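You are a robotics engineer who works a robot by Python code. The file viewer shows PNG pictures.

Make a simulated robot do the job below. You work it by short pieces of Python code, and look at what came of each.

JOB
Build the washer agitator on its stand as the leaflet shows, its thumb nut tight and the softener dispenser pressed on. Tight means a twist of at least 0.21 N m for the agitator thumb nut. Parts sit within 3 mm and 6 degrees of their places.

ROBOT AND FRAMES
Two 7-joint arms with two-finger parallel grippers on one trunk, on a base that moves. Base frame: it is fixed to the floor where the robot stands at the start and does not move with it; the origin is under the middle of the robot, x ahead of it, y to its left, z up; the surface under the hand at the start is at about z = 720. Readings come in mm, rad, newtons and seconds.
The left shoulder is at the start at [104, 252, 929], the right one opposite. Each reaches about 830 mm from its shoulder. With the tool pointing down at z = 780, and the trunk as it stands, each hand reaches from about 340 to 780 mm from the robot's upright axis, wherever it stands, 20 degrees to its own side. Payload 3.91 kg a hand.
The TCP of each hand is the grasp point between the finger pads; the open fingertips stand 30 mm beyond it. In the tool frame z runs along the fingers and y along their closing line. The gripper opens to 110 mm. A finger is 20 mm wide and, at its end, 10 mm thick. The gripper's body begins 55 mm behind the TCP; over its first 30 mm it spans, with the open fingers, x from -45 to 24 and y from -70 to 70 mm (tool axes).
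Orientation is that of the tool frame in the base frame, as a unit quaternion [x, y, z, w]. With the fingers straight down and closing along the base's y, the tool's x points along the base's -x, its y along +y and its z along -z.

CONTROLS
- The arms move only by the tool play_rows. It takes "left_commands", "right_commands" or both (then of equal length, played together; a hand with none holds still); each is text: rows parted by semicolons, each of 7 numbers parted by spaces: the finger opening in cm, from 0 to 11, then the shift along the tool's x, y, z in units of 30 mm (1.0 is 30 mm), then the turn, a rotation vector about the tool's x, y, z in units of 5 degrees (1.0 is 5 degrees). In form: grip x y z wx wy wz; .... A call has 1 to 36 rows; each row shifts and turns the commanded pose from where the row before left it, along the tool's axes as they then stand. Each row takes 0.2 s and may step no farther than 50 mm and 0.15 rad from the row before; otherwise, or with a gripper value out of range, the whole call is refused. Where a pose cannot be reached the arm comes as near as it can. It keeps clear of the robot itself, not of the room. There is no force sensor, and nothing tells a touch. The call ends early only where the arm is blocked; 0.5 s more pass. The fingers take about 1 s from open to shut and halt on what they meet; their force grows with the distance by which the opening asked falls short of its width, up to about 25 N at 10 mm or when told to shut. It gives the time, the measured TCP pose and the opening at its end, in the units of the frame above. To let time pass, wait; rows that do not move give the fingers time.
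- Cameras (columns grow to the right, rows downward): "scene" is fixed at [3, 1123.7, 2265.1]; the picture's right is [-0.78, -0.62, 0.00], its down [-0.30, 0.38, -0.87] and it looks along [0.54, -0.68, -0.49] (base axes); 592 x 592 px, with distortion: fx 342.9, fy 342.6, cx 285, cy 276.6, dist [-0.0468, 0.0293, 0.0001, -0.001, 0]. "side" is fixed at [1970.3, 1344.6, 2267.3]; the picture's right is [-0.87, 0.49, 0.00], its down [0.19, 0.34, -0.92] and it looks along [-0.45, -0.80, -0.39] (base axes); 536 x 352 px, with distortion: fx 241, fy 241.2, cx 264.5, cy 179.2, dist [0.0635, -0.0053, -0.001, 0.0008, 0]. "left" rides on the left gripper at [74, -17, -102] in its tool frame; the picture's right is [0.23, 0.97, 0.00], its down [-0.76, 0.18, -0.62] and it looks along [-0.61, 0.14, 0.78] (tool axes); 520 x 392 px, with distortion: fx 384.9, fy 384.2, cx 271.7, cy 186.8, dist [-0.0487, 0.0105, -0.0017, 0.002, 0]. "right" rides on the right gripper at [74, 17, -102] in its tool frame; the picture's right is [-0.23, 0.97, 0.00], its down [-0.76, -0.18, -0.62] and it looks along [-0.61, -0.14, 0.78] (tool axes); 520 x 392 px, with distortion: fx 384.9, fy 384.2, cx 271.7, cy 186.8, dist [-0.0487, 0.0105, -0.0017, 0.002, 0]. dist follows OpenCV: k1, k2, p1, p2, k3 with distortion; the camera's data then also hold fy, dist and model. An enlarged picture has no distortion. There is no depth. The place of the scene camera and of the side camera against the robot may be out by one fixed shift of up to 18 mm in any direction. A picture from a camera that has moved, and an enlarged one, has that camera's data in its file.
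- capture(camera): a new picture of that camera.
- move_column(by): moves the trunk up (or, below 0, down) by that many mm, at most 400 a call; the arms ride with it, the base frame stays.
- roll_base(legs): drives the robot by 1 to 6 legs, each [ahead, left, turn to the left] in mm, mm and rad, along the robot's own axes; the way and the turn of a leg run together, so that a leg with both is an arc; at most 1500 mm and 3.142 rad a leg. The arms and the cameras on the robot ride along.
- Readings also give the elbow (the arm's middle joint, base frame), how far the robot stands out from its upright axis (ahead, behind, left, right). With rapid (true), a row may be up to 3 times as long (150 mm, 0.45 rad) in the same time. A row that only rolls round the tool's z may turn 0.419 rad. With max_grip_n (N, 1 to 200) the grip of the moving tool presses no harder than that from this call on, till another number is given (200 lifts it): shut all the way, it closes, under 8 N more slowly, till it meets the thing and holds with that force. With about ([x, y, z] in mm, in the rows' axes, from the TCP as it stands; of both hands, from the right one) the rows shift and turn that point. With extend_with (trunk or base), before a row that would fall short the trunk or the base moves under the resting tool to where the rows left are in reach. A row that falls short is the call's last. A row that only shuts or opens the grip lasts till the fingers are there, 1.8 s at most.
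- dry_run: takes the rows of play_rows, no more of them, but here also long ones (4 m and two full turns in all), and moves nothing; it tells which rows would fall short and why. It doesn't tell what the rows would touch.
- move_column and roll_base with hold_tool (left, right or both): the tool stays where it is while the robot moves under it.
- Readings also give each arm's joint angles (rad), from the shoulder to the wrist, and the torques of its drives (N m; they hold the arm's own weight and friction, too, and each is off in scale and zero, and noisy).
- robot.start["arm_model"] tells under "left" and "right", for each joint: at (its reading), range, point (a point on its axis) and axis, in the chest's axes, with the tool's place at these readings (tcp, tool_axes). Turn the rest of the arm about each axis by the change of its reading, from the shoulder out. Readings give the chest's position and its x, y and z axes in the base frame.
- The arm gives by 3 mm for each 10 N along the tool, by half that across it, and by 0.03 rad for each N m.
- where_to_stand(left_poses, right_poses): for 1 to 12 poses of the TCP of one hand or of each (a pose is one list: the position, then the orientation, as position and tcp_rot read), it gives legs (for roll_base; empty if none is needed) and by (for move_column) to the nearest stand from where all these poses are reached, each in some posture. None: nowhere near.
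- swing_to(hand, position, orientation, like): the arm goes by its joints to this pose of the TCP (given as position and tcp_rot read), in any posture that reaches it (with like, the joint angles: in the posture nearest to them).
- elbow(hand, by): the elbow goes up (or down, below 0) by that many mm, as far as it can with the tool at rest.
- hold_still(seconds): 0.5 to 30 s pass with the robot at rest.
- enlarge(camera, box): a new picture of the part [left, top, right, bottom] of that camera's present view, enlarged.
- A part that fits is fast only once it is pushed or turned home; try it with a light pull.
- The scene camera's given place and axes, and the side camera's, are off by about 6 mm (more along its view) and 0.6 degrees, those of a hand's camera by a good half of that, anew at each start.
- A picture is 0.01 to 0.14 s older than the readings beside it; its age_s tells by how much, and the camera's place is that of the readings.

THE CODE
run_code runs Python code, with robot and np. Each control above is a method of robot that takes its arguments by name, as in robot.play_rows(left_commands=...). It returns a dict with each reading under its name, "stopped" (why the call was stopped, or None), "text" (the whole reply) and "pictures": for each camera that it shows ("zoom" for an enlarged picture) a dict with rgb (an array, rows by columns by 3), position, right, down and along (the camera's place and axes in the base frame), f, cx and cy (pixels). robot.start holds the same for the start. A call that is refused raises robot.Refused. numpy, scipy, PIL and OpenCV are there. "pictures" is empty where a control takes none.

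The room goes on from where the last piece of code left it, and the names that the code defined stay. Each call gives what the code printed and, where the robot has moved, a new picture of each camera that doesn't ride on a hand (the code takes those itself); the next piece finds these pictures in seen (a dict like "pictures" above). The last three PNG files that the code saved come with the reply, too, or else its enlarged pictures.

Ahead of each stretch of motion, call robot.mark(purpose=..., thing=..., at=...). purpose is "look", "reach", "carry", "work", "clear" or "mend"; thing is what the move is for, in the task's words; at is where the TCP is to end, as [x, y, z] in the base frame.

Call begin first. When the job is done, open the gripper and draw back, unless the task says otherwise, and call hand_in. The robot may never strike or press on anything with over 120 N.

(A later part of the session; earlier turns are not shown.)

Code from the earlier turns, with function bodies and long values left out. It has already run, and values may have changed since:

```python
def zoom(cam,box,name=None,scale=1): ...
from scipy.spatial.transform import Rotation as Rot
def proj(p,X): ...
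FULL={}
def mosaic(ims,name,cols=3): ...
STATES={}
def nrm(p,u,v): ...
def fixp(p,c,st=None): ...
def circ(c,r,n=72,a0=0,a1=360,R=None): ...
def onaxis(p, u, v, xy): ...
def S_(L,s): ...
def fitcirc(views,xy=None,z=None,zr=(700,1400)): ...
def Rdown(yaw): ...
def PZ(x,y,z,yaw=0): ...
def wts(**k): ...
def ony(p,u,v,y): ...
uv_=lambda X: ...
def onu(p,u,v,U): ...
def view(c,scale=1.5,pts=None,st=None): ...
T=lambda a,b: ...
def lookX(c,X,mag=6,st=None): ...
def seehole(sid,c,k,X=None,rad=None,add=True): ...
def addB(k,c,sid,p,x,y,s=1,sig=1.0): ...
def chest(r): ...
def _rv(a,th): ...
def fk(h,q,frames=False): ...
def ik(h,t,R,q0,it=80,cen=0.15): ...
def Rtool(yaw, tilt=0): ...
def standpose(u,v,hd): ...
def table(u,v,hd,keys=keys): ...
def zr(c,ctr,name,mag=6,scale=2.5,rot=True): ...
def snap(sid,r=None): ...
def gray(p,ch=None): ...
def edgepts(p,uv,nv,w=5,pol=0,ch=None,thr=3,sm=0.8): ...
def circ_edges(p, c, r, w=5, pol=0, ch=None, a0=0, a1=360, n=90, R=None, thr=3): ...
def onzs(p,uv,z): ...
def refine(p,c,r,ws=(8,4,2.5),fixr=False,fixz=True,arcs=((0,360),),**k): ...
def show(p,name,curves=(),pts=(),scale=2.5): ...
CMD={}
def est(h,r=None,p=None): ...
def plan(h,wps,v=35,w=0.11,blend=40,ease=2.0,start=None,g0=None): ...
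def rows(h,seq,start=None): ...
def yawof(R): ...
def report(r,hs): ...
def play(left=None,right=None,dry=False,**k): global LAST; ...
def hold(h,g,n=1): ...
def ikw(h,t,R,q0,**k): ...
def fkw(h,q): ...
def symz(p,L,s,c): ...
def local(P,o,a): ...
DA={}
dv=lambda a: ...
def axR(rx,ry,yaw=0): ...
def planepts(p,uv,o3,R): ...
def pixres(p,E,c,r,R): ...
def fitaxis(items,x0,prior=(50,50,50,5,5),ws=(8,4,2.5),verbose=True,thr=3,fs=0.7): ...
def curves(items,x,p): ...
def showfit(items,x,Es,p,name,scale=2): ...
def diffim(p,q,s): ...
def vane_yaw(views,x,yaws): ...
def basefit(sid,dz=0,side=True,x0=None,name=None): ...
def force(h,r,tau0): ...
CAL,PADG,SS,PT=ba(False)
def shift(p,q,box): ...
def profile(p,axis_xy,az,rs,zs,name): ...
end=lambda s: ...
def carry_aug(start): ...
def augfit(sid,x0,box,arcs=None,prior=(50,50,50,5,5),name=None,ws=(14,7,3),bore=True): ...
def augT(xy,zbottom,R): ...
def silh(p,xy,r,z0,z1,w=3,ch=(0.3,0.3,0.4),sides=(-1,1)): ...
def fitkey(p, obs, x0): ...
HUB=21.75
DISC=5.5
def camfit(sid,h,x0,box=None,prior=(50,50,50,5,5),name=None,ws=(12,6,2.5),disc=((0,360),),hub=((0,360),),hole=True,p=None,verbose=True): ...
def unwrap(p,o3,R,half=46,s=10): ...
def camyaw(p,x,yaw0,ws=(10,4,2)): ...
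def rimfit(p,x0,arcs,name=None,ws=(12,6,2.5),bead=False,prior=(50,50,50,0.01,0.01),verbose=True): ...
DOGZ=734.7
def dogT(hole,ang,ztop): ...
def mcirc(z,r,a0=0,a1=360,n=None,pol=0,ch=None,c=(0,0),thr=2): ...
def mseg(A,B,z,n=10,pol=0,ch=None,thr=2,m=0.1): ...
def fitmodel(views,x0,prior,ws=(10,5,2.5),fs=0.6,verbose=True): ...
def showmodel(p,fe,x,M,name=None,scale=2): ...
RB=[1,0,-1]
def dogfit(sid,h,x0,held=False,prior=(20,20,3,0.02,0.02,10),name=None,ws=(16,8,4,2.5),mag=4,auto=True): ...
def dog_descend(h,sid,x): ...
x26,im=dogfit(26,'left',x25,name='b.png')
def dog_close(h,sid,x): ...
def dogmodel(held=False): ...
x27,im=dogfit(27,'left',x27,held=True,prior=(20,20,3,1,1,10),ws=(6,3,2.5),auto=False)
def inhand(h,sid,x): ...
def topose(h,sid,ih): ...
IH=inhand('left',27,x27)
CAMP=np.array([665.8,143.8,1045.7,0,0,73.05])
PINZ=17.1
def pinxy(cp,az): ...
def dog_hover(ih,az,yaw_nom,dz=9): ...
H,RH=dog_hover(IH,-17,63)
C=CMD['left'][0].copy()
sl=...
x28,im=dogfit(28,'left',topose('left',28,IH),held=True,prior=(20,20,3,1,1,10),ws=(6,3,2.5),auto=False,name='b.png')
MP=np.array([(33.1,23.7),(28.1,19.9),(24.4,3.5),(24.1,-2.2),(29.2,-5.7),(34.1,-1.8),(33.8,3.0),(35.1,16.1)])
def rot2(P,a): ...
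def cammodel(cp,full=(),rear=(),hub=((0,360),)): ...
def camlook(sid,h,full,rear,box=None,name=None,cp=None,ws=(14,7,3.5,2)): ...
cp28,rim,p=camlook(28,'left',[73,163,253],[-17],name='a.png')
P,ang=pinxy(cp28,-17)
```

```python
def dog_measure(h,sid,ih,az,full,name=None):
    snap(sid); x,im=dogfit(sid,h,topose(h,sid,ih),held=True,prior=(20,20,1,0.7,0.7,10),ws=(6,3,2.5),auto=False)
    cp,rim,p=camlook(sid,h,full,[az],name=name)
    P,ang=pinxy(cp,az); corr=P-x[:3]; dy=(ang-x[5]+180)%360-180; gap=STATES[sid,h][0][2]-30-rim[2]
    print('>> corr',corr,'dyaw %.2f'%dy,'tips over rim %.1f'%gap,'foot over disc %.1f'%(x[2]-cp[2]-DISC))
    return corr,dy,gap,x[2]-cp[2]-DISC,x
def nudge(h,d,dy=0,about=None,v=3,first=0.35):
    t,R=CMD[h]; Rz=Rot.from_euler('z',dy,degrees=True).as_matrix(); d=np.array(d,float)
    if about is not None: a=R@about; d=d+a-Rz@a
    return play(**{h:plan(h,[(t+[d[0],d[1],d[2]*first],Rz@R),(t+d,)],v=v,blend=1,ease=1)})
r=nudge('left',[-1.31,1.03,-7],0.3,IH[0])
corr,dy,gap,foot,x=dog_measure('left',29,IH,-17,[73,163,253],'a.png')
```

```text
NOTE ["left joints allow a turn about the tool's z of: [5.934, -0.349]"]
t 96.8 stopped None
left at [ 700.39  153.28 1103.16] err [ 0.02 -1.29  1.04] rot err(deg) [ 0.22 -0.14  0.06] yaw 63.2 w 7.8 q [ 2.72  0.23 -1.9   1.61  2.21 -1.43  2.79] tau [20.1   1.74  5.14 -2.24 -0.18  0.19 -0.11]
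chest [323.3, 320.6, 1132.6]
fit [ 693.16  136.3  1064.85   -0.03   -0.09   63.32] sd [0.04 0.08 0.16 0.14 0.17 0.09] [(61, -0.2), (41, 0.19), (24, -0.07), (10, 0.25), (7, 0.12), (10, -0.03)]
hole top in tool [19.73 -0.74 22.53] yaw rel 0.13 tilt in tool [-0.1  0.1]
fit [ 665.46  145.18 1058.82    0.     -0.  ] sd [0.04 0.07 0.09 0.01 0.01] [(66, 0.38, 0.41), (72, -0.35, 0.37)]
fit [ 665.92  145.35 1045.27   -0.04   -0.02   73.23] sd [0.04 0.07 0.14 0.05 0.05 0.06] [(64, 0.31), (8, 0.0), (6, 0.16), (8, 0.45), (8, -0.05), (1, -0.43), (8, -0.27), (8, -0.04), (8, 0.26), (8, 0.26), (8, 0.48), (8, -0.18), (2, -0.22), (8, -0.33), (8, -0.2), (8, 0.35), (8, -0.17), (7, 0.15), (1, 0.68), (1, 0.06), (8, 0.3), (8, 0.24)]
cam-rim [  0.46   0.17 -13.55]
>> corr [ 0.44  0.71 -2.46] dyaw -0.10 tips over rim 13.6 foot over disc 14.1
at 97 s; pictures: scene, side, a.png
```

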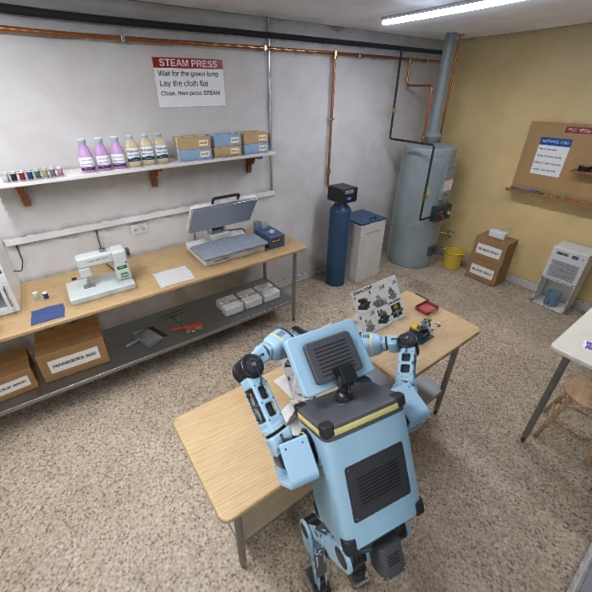

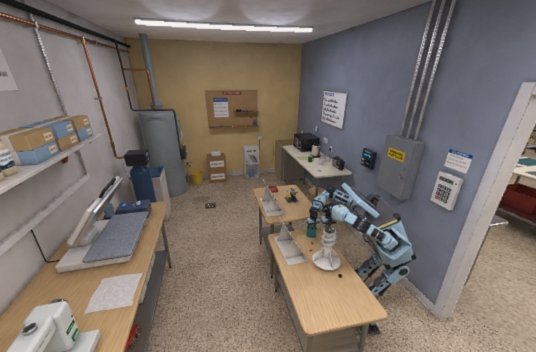

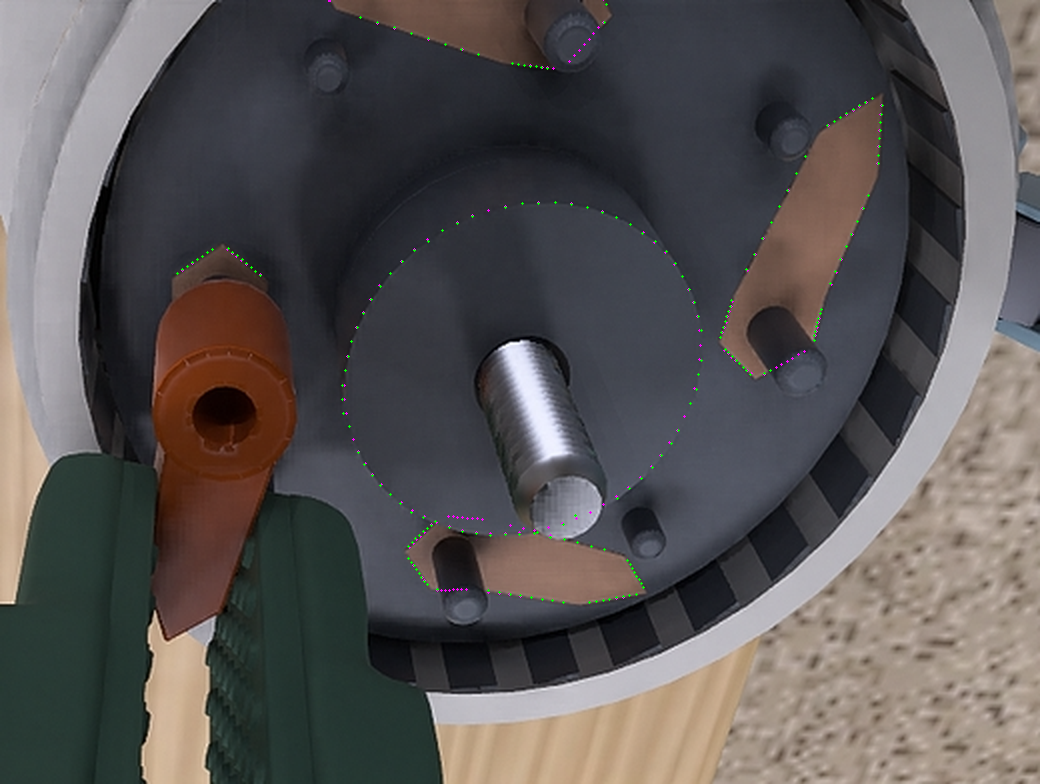

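```python
r=nudge('left',[corr[0],corr[1],-12.3],v=2.5,first=0.12)
corr,dy,gap,foot,x=dog_measure('left',30,IH,-17,[73,163,253],'a.png')
```

```text
NOTE ["left joints allow a turn about the tool's z of: [5.934, -0.349]"]
t 98.3 stopped None
left at [ 701.61  154.5  1091.01] err [ 0.8  -0.78  1.18] rot err(deg) [ 0.22 -0.14  0.06] yaw 63.2 w 7.8 q [ 2.71  0.23 -1.92  1.63  2.2  -1.4   2.79] tau [19.15  1.19  4.96 -2.05 -0.12  0.18 -0.13]
chest [323.1, 321.9, 1133.3]
fit [ 694.22  136.78 1053.49   -0.48   -0.17   63.71] sd [0.04 0.09 0.21 0.14 0.16 0.18] [(64, -0.24), (45, 0.15), (24, 0.06), (10, -0.09), (4, 0.64), (9, 0.03)]
hole top in tool [19.74 -0.75 22.54] yaw rel 0.58 tilt in tool [-0.61  0.36]
fit [ 665.17  144.62 1059.32    0.     -0.  ] sd [0.04 0.07 0.09 0.01 0.01] [(67, 0.46, 0.52), (71, -0.35, 0.35)]
fit [ 665.95  144.86 1045.71   -0.02   -0.04   75.16] sd [0.04 0.07 0.14 0.05 0.05 0.07] [(60, 0.22), (8, -0.04), (1, 0.02), (6, 0.31), (8, 0.04), (1, -0.37), (8, -0.07), (8, 0.13), (8, 0.41), (8, 0.31), (8, 0.48), (8, -0.09), (1, -0.24), (8, -0.44), (8, -0.3), (8, 0.21), (4, -0.28), (8, -0.2), (7, 0.13), (2, 0.46), (3, -0.07), (2, -0.48)]
cam-rim [  0.78   0.24 -13.61]
>> corr [-0.32  0.68  9.34] dyaw 1.45 tips over rim 1.8 foot over disc 2.3
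at 98 s; pictures: scene, side, a.png
```

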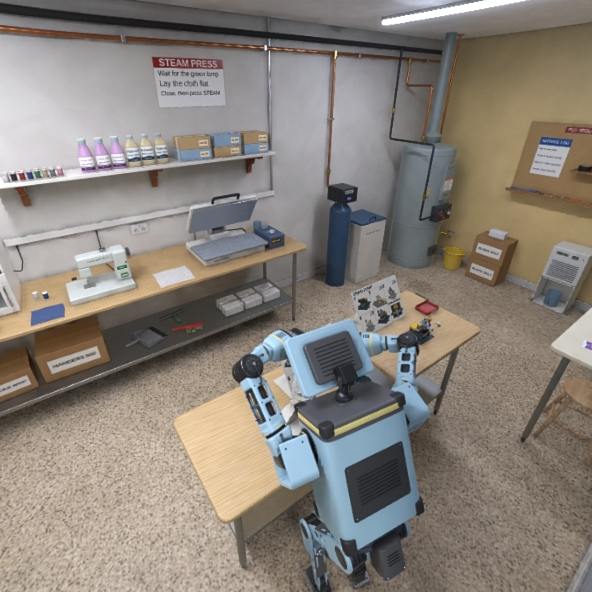

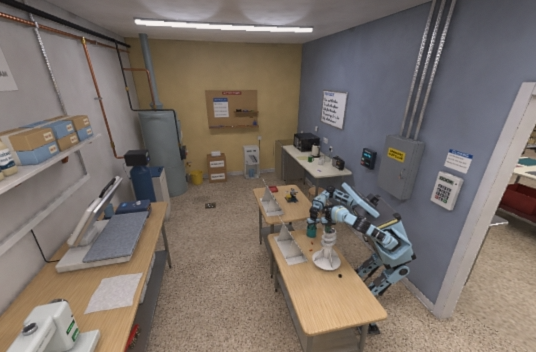

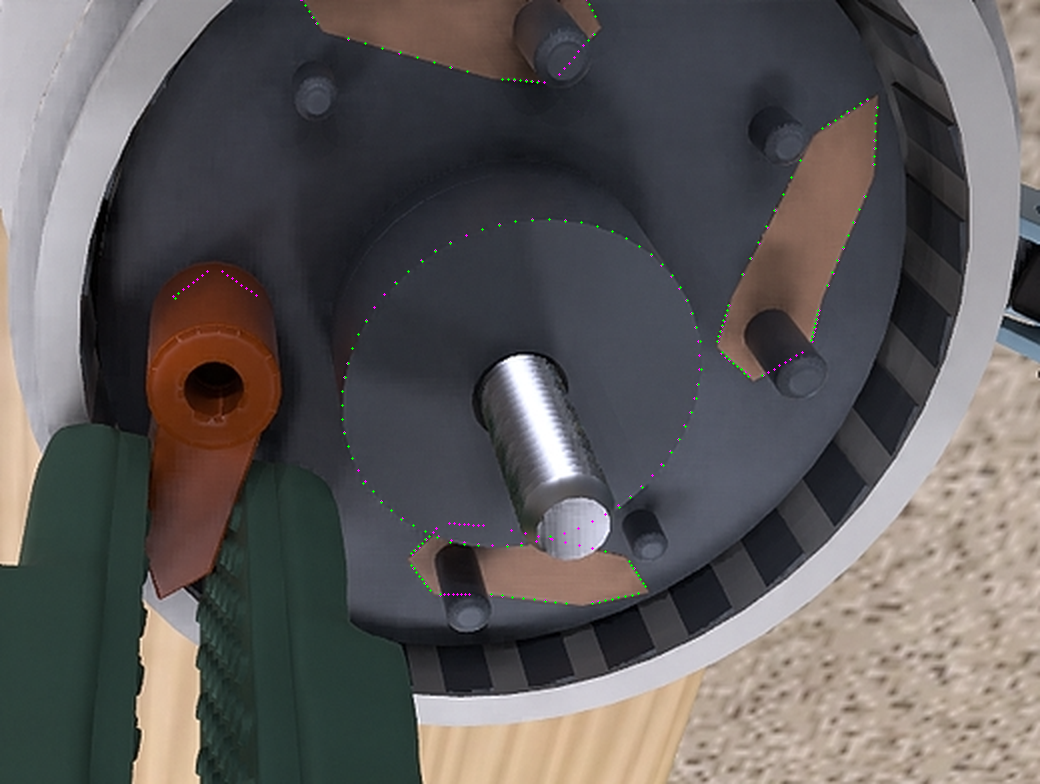

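```python
def dog_release(h,sink=0.6,rise=40):
    C,R=CMD[h]; C=C-[0,0,sink]
    robot.mark(purpose='clear',thing='agitator dog',at=[float(C[0]),float(C[1]),float(C[2]+rise)])
    s1=[(C,R,0.0),(C,R,1.25),(C,R,1.25),(C,R,1.25)]
    return play(**{h:s1+plan(h,[(C+[0,0,rise],None,1.25)],v=12,ease=2,start=end(s1),g0=1.25)})
r=dog_release('left')
def dogs_check(sid,h,azs,full,name=None):
    cp,rim,p=camlook(sid,h,full,[],name=name); out=[]
    for az in azs:
        P,ang=pinxy(cp,az); x,im=dogfit(sid,h,np.r_[P[:2],cp[2]+DISC,0,0,ang],prior=(2,2,3,0.3,0.3,10),ws=(8,4,2.5),auto=False)
        print('== dog',az,'off',x[:3]-np.r_[P[:2],cp[2]+DISC],'yaw err %.1f'%((x[5]-ang+180)%360-180)); out.append(im)
    return cp,out
snap(31); cp,ims=dogs_check(31,'left',[-17],[73,163,253],'a.png'); ims[0].save('b.png')
```

```text
NOTE ["left joints allow a turn about the tool's z of: [5.934, -0.349]"]
t 100.6 stopped None
left at [ 701.02  154.55 1129.13] err [ 0.21 -0.73 -0.09] rot err(deg) [ 0.22 -0.14  0.06] yaw 63.2 w 12.3 q [ 2.75  0.23 -1.88  1.56  2.24 -1.49  2.77] tau [20.17  2.34  5.45 -3.33 -0.02  0.03 -0.12]
chest [323.0, 321.8, 1133.3]
fit [ 665.29  145.37 1058.9    -0.     -0.  ] sd [0.04 0.09 0.13 0.01 0.01] [(70, 0.45, 0.46), (73, -0.39, 0.39)]
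fit [ 666.17  145.53 1045.34   -0.03   -0.03   75.3 ] sd [0.04 0.08 0.17 0.05 0.05 0.08] [(68, 0.28), (8, -0.15), (8, 0.35), (2, -0.97), (8, 0.38), (8, 0.06), (1, -0.78), (8, -0.3), (8, -0.07), (8, 0.14), (8, 0.18), (8, 0.49), (8, -0.06), (1, -0.41), (8, -0.36), (8, -0.16), (8, 0.35)]
cam-rim [  0.89   0.16 -13.56]
fit [ 694.32  137.53 1052.79   -0.65    0.12   63.82] sd [0.04 0.09 0.24 0.14 0.16 0.1 ] [(72, -0.12), (46, -0.15), (24, 0.27), (10, 0.02), (10, -0.03), (10, 0.09)]
hole top in tool [18.99 -1.38 60.6 ] yaw rel 0.59 tilt in tool [-0.75  0.17]
== dog -17 off [ 0.18 -0.67  1.95] yaw err -1.5
at 101 s; pictures: scene, side, a.png, b.png
```

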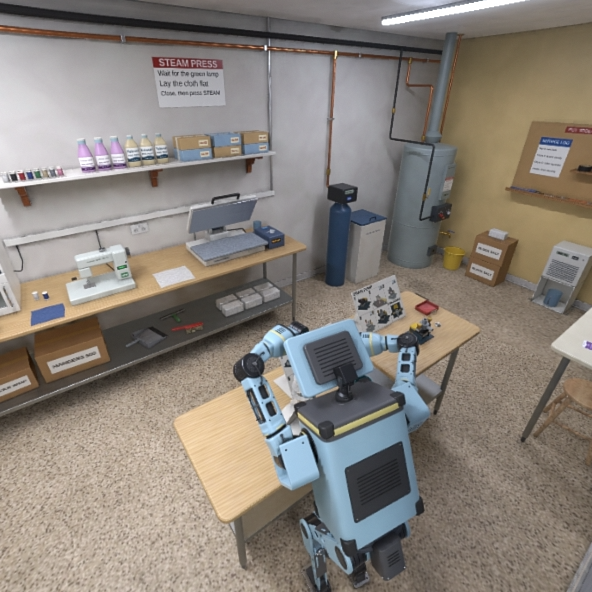

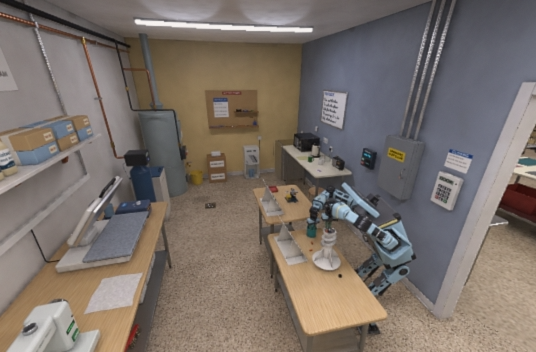

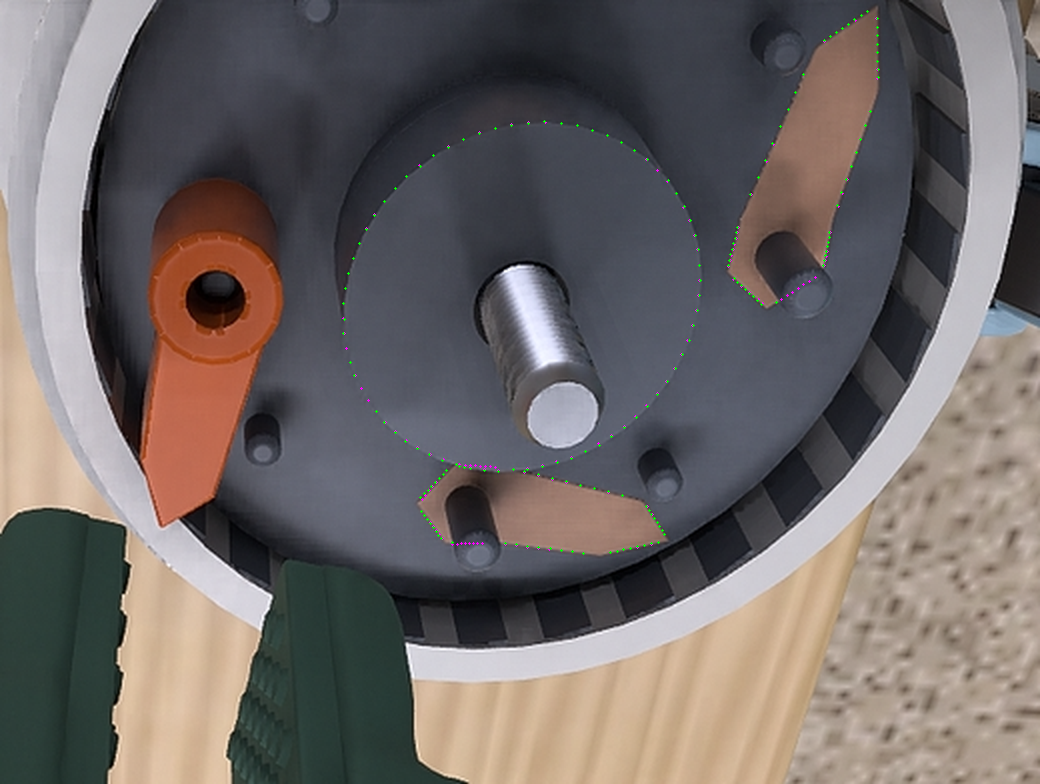

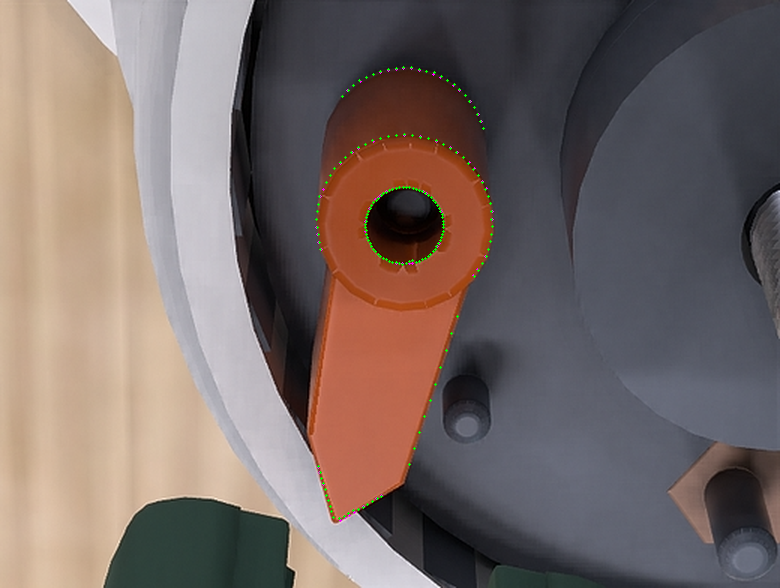

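```python
CAMP=np.array([666.0,144.3,1045.5,0,0,75.3]); BIAS={'left':0.0,'right':0.0}
DOGV=[(31,'left',-17,x)]
G3=dogT(PT['dog3'],DA['dog3'],DOGZ)
robot.mark(purpose='reach',thing='agitator dog',at=[float(a) for a in G3])
sl=plan('left',[([760,300,1125],Rtool(45),3),([760,390,900],Rtool(30),3.8)],v=38,blend=70)
sr=plan('right',[(G3+[0,0,22],Rtool(DA['dog3']),2.2)],v=14)
r=play(left=sl,right=sr,dry=True)
if 'every row' in r['text']:
    r=play(left=sl,right=sr); snap(32)
    x32,im=dogfit(32,'right',[*PT['dog3'][:2],719.7,0,0,DA['dog3']],name='a.png')
    mosaic([view('left',1.5,PT),view('right',1.5,PT)],'b.png',2)
```

```text
13 rows: every row is in reach
NOTE ["left joints allow a turn about the tool's z of: [5.061, -0.873]", "right joints allow a turn about the tool's z of: [3.84, -1.92]"]
t 103.7 stopped None
left at [762.53 388.66 900.26] err [ 2.53 -1.34  0.26] rot err(deg) [0.   0.   0.02] yaw 30.0 w 38.0 q [ 2.37  1.01 -2.04  2.2   1.58 -1.31  2.15] tau [15.84 -2.    5.4   1.15 -0.02  0.1  -0.16]
right at [ 600.38 -130.8   781.07] err [-0.55 -1.02  0.67] rot err(deg) [ 0.4  -0.12 -0.01] yaw -100.5 w 22.0 q [ 2.13  0.8  -2.14  1.73 -1.6   1.04 -0.94] tau [15.12 -1.67  5.88  0.6  -0.03 -0.01 -0.01]
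chest [322.9, 321.5, 1132.3]
fit [ 604.02 -109.52  720.82    0.     -0.    -99.53] sd [0.04 0.07 0.25 0.02 0.02 0.1 ] [(72, -0.1), (45, 0.07), (24, 0.93), (10, -0.01), (10, -0.15), (9, -2.05)]
hole top in tool [21.37 -0.52 44.95] yaw rel 0.87 tilt in tool [0.29 0.03]
at 104 s; pictures: scene, side, a.png, b.png
```

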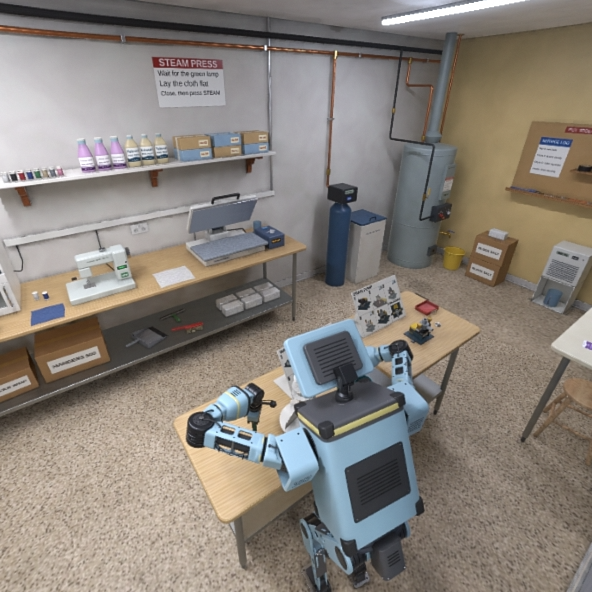

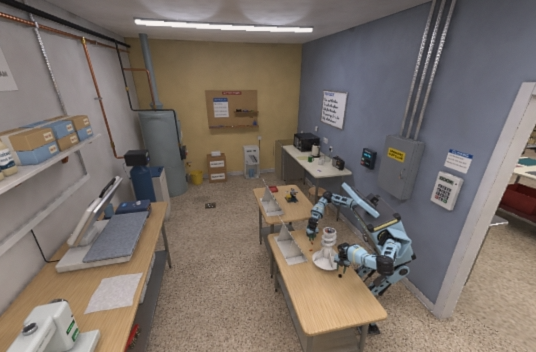

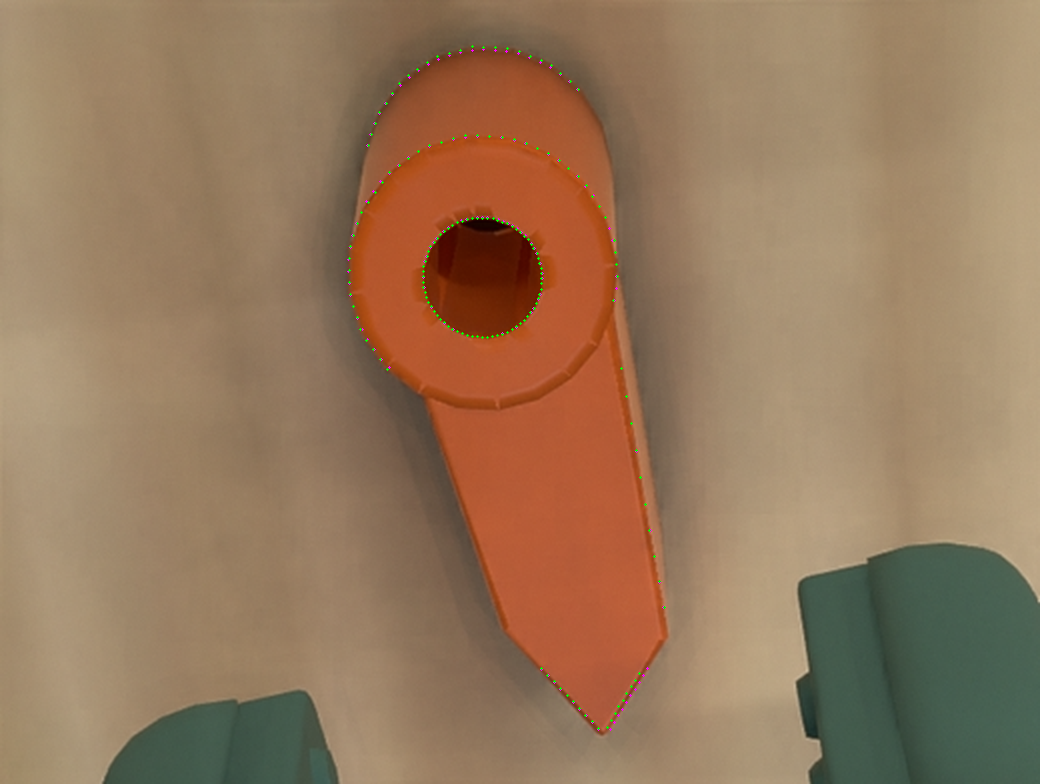

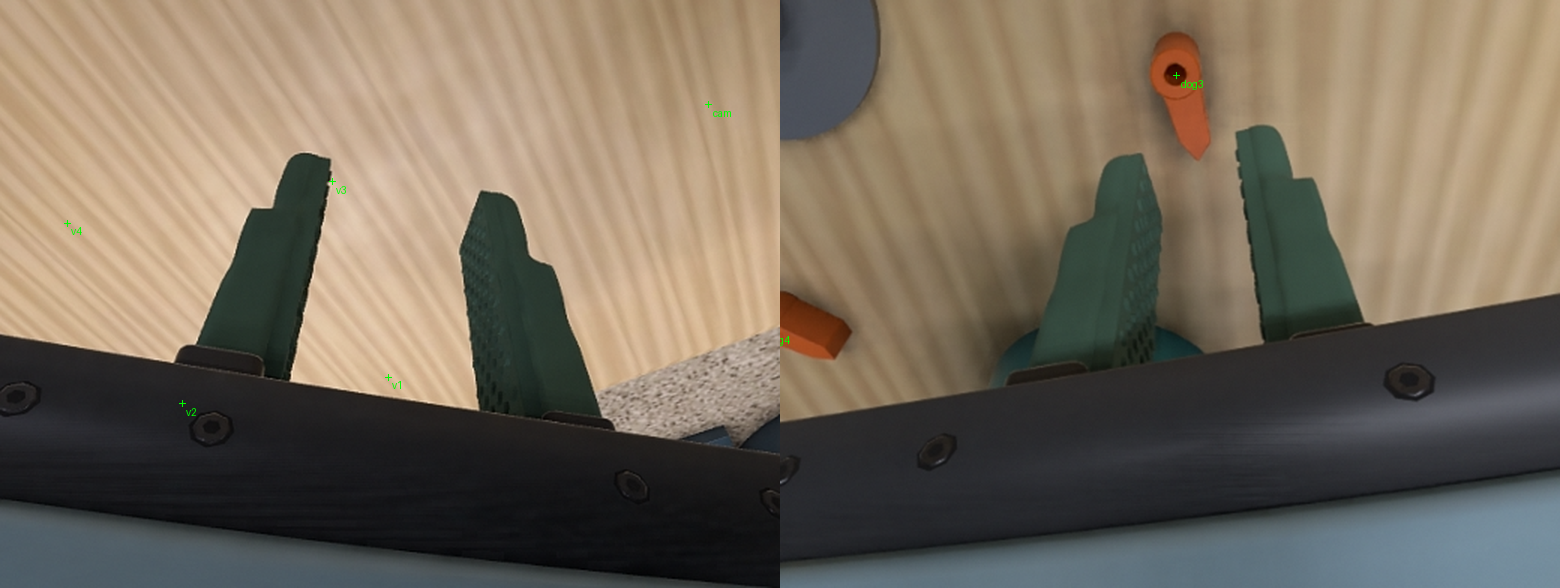

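```python
_dm=dogmodel
def dogmodel(held=False):
    fe=_dm(held)
    for f_ in fe:
        f_['P']=f_['P'].copy(); f_['P'][:,:2]*=1.009; f_['P'][:,2]=15-(15-f_['P'][:,2])*1.015
    return fe
x32,im=dogfit(32,'right',x32,auto=False,ws=(6,3,2.5))
r=dog_descend('right',32,x32)
snap(33); x33,im=dogfit(33,'right',x32)
r=dog_close('right',33,x33)
snap(34); x34,im=dogfit(34,'right',x33,held=True,prior=(20,20,3,1,1,10),ws=(10,5,2.5),name='a.png')
IH=inhand('right',34,x34); print(IH[0])
H,RH=dog_hover(IH,73,-205); print(H,yawof(RH))
C=CMD['right'][0].copy()
sr=plan('right',[(C+[0,0,40],),([600,-90,960],Rtool(-125)),([590,30,1128],Rtool(-175)),([600,150,1130],Rtool(-200)),([H[0],H[1],1128],RH),(H,)],v=[15,38,38,30,20,8],blend=45,ease=2.5)
r=play(right=sr+plan('right',[(H-[0,0,22],)],start=end(sr)),dry=True)
```

```text
fit [ 603.83 -109.87  719.64    0.01   -0.    -99.5 ] sd [0.04 0.07 0.25 0.02 0.02 0.1 ] [(72, -0.15), (45, -0.01), (24, 0.56), (10, -0.17), (10, -0.14), (5, -2.45)]
hole top in tool [20.99 -0.64 46.12] yaw rel 0.9 tilt in tool [0.29 0.03]
move [  0.49   1.17 -22.31] dyaw 0.9048346967649366
NOTE ["right joints allow a turn about the tool's z of: [3.84, -1.92]"]
t 105.2 stopped None
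right at [ 600.94 -130.12  758.07] err [-0.48 -1.51 -0.02] rot err(deg) [ 0.24 -0.1  -0.1 ] yaw -99.7 w 22.0 q [ 2.08  0.78 -2.15  1.69 -1.62  1.01 -0.95] tau [15.26 -1.47  6.28  0.23 -0.01  0.13  0.02]
chest [322.9, 321.6, 1132.3]
fit [ 603.11 -110.65  719.31    0.01   -0.01  -99.6 ] sd [0.04 0.07 0.21 0.02 0.02 0.11] [(72, -0.1), (46, 0.16), (23, 1.14), (9, -0.33), (9, -0.22), (5, -1.69)]
hole top in tool [19.35 -1.27 23.52] yaw rel 0.07 tilt in tool [0.29 0.12]
trim [-0.7  -0.41  0.28]
NOTE ["right joints allow a turn about the tool's z of: [3.84, -1.92]"]
t 106.6 stopped None
right at [ 599.91 -130.35  759.54] err [-0.81 -1.33  1.17] rot err(deg) [ 0.24 -0.1  -0.1 ] yaw -99.7 w 8.0 q [ 2.08  0.78 -2.15  1.7  -1.62  1.01 -0.94] tau [15.07 -1.79  6.17  0.78 -0.02  0.07  0.04]
chest [322.9, 321.6, 1132.3]
fit [ 602.78 -110.17  719.51    0.16   -0.32  -99.91] sd [0.06 0.07 0.18 0.13 0.18 0.1 ] [(70, -0.18), (40, 0.2), (17, 0.05), (10, -0.46), (10, -0.05), (6, 0.43)]
hole top in tool [20.29 -0.53 24.41] yaw rel -0.18 tilt in tool [ 0.03 -0.21]
[20.28 -0.47 39.41]
[ 654.69  180.26 1111.01] 155.48357775856195
30 rows: every row is in reach
at 107 s; pictures: scene, side, a.png
```

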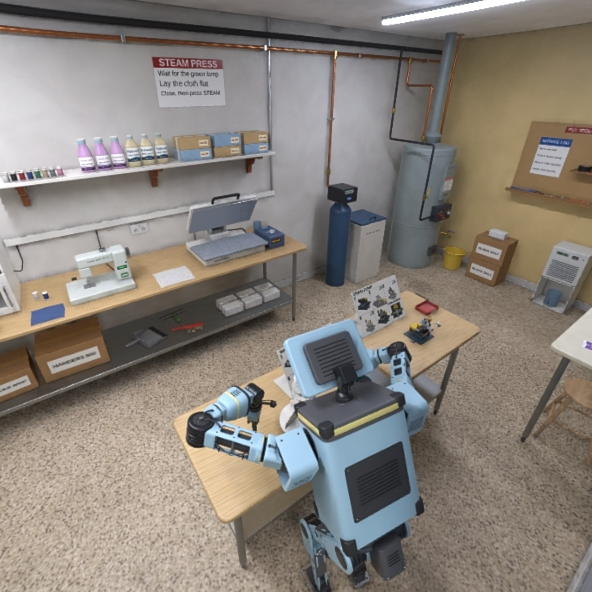

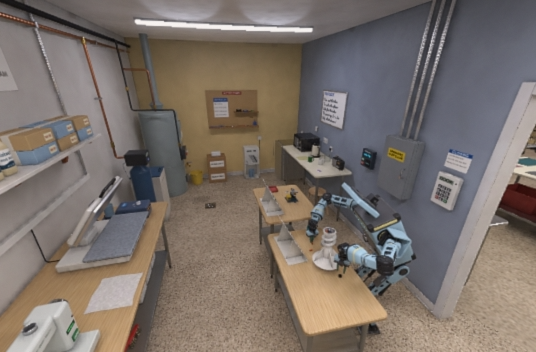

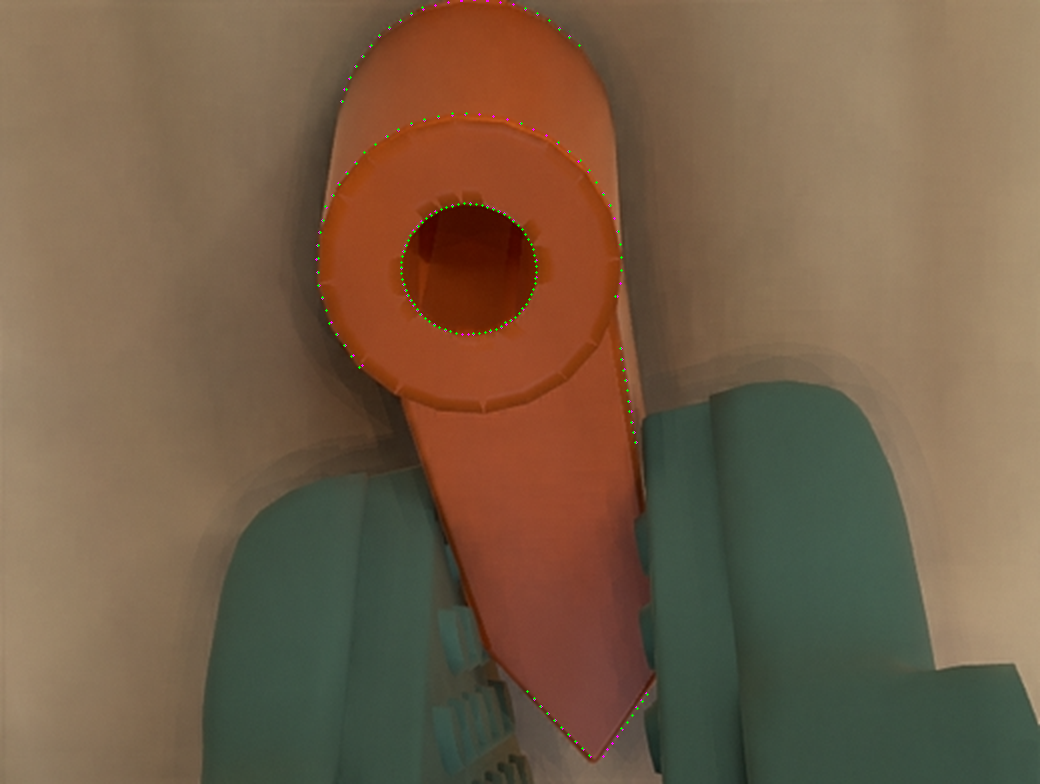

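```python
robot.mark(purpose='carry',thing='agitator dog',at=[float(H[0]),float(H[1]),float(H[2]-20)])
H,RH=dog_hover(IH,73,-205,dz=7)
sr=plan('right',[(C+[0,0,40],),([605,-85,960],Rtool(-125)),([620,30,1144],Rtool(-175)),([H[0],H[1],1144],RH),(H,)],v=[15,38,38,30,9],blend=45,ease=2.5)
r=play(right=sr)
corr,dy,gap,foot,x=dog_measure('right',35,IH,73,[163,253],'a.png')
view('right',2).save('b.png')
```

```text
NOTE ["right joints allow a turn about the tool's z of: [1.745, -4.538]"]
t 112.3 stopped None
right at [ 653.47  179.15 1109.01] err [-1.22 -1.11  0.  ] rot err(deg) [ 0.11 -0.02  0.17] yaw 155.7 w 8.0 q [ 2.65  0.17 -1.7   1.68 -1.    1.49  1.4 ] tau [13.88  2.11  5.83 -3.35 -0.07  0.    0.04]
chest [322.6, 321.7, 1133.5]
fit [ 672.53  171.11 1069.69    0.05    0.02  155.2 ] sd [0.06 0.07 0.16 0.19 0.12 0.09] [(62, -0.19), (46, 0.14), (19, 0.02), (10, 0.31), (7, 0.04), (10, -0.01)]
hole top in tool [20.38 -0.56 24.39] yaw rel -0.52 tilt in tool [ 0.17 -0.05]
fit [ 664.25  144.38 1059.04    0.     -0.  ] sd [0.11 0.07 0.16 0.01 0.01] [(47, 0.35, 0.37), (53, -0.22, 0.22)]
fit [ 665.26  144.29 1045.93   -0.     -0.03   75.19] sd [0.09 0.04 0.21 0.05 0.05 0.09] [(47, 0.32), (8, -0.03), (8, 0.48), (8, 0.32), (8, 0.37), (8, 0.07), (8, -0.24), (8, -0.08), (8, 0.15), (8, -0.09)]
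cam-rim [  1.01  -0.1  -13.12]
>> corr [ 0.12  1.14 -6.66] dyaw -0.01 tips over rim 20.0 foot over disc 18.3
at 112 s; pictures: scene, side, a.png, b.png
```

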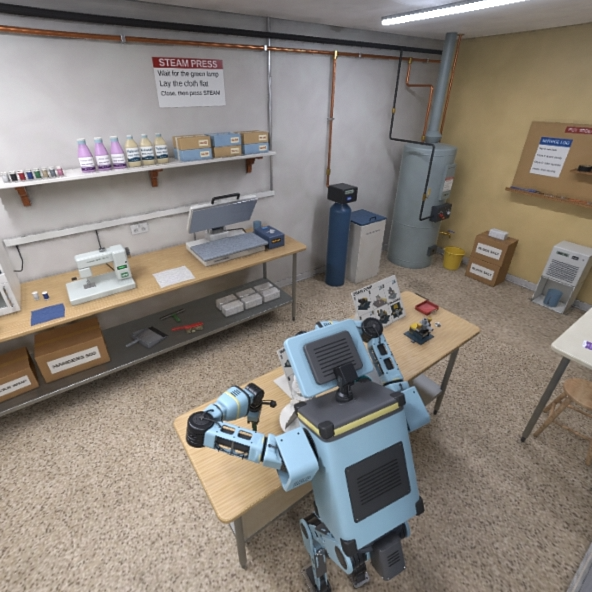

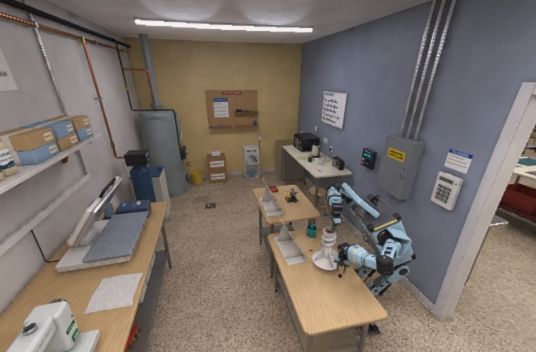

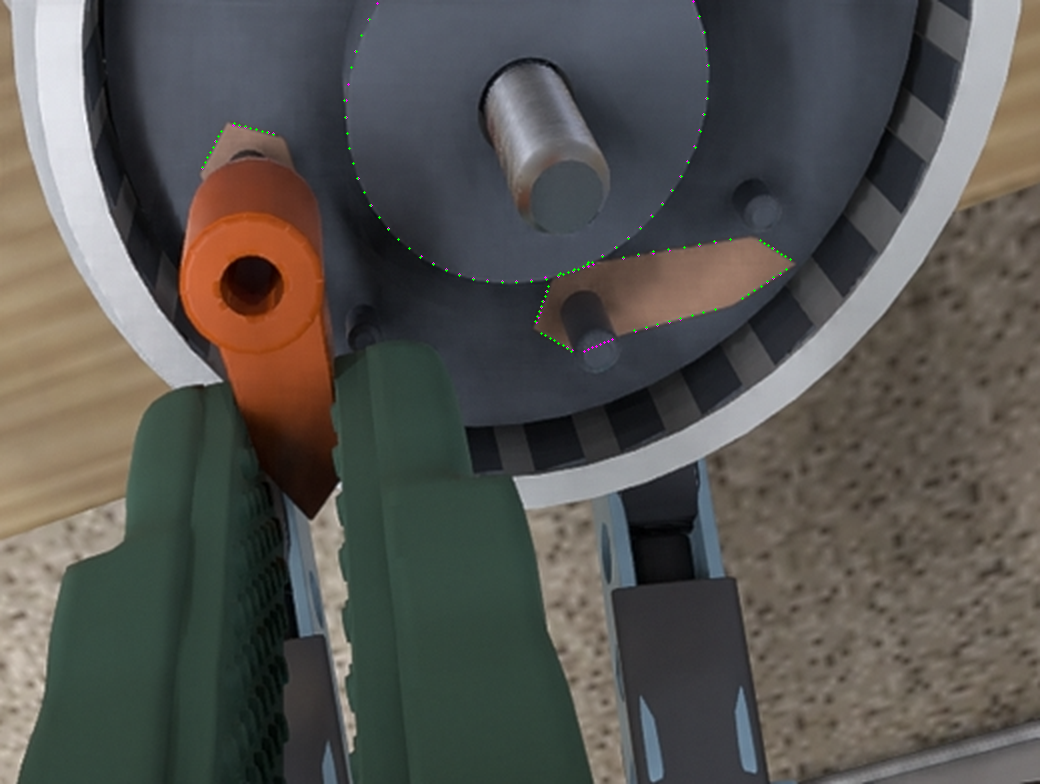

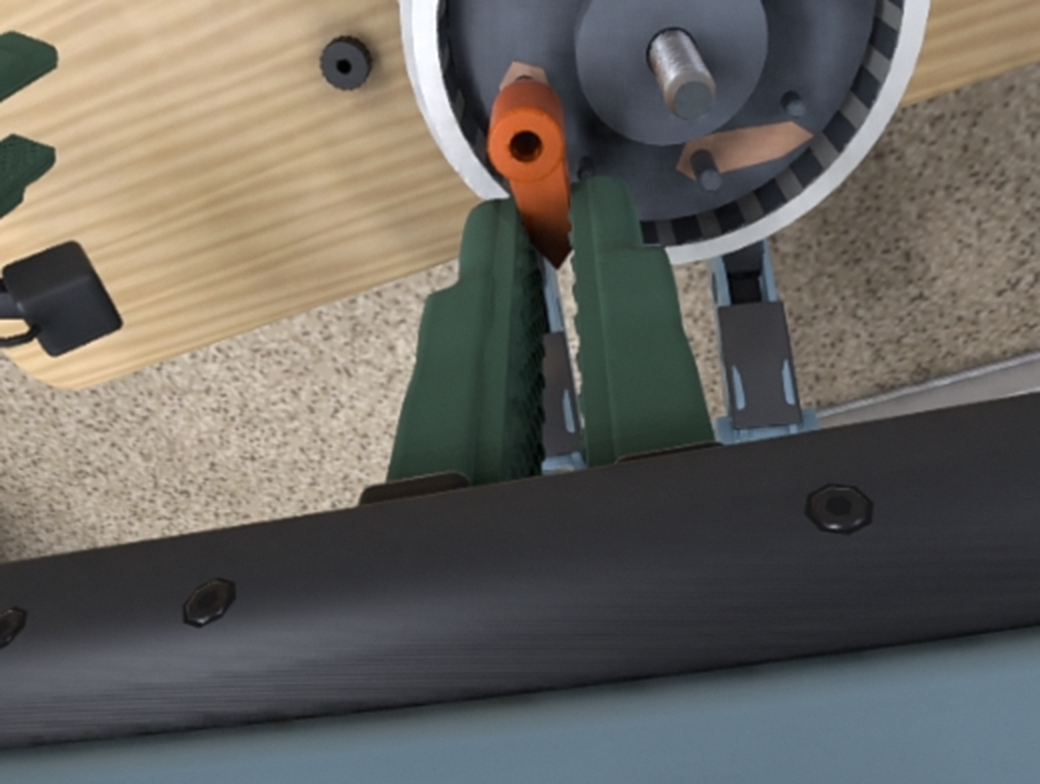

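```python
def dog_insert(h,sid,ih,az,full,corr,dy):
    r=nudge(h,[corr[0],corr[1],corr[2]+2.6],dy if abs(dy)>0.5 else 0,ih[0])
    corr,dy,gap,foot,x=dog_measure(h,sid,ih,az,full,'a.png')
    if np.hypot(*corr[:2])>1.3: print('too far off'); return None
    r=nudge(h,[corr[0],corr[1],-min(gap-1.0,foot)],v=2.5,first=0.12)
    return dog_measure(h,sid+1,ih,az,full,'b.png')
out=dog_insert('right',36,IH,73,[163,253],corr,dy)
```

```text
NOTE ["right joints allow a turn about the tool's z of: [1.745, -4.538]"]
t 113.1 stopped None
right at [ 653.57  179.95 1106.74] err [-1.25 -1.44  1.79] rot err(deg) [ 0.11 -0.02  0.03] yaw 155.5 w 8.0 q [ 2.64  0.17 -1.71  1.68 -1.    1.49  1.41] tau [13.87  1.37  5.82 -3.31 -0.07  0.01  0.07]
chest [322.6, 321.7, 1133.5]
fit [ 671.85  172.74 1067.07    0.25    0.02  155.21] sd [0.06 0.06 0.16 0.16 0.13 0.09] [(62, -0.19), (47, 0.12), (18, -0.09), (10, 0.4), (7, 0.03), (10, -0.07)]
hole top in tool [20.34 -0.58 24.49] yaw rel -0.47 tilt in tool [0.3  0.17]
fit [ 663.31  144.91 1059.84   -0.     -0.  ] sd [0.11 0.07 0.15 0.01 0.01] [(48, 0.33, 0.36), (53, -0.26, 0.27)]
fit [ 664.28  144.87 1046.76   -0.     -0.03   75.21] sd [0.09 0.04 0.2  0.05 0.05 0.09] [(50, 0.33), (8, -0.0), (8, 0.57), (8, -0.15), (8, 0.45), (8, -0.02), (8, -0.44), (8, -0.21), (8, 0.3), (8, 0.01)]
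cam-rim [  0.97  -0.05 -13.08]
>> corr [-0.2   0.09 -3.2 ] dyaw -0.00 tips over rim 16.7 foot over disc 14.8
NOTE ["right joints allow a turn about the tool's z of: [1.745, -4.538]"]
t 114.7 stopped None
right at [ 653.88  179.95 1091.09] err [-0.74 -1.54  0.95] rot err(deg) [ 0.09 -0.14  0.03] yaw 155.5 w 8.0 q [ 2.62  0.17 -1.72  1.71 -1.03  1.46  1.42] tau [13.22  1.67  4.42 -2.33 -0.03 -0.02  0.04]
chest [322.4, 321.7, 1133.6]
fit [ 673.17  172.54 1051.78    0.04   -0.16  155.2 ] sd [0.05 0.06 0.16 0.16 0.12 0.09] [(61, -0.24), (46, -0.03), (19, 0.02), (10, -0.01), (10, 0.07), (10, 0.45)]
hole top in tool [20.42 -0.56 24.24] yaw rel -0.44 tilt in tool [ 0.08 -0.09]
fit [ 664.5   144.46 1058.76    0.     -0.  ] sd [0.1  0.07 0.13 0.01 0.01] [(52, 0.32, 0.34), (52, -0.23, 0.23)]
fit [ 665.46  144.45 1045.62    0.01   -0.03   75.18] sd [0.1  0.05 0.2  0.05 0.05 0.13] [(53, 0.29), (8, -0.05), (8, 0.58), (8, 0.65), (8, 0.08), (8, -0.42), (8, -0.21), (2, 0.7), (8, 0.16), (1, -0.88)]
cam-rim [  0.96  -0.01 -13.14]
>> corr [-0.33 -0.13 10.95] dyaw -0.02 tips over rim 2.2 foot over disc 0.7
at 115 s; pictures: scene, side, a.png, b.png
```

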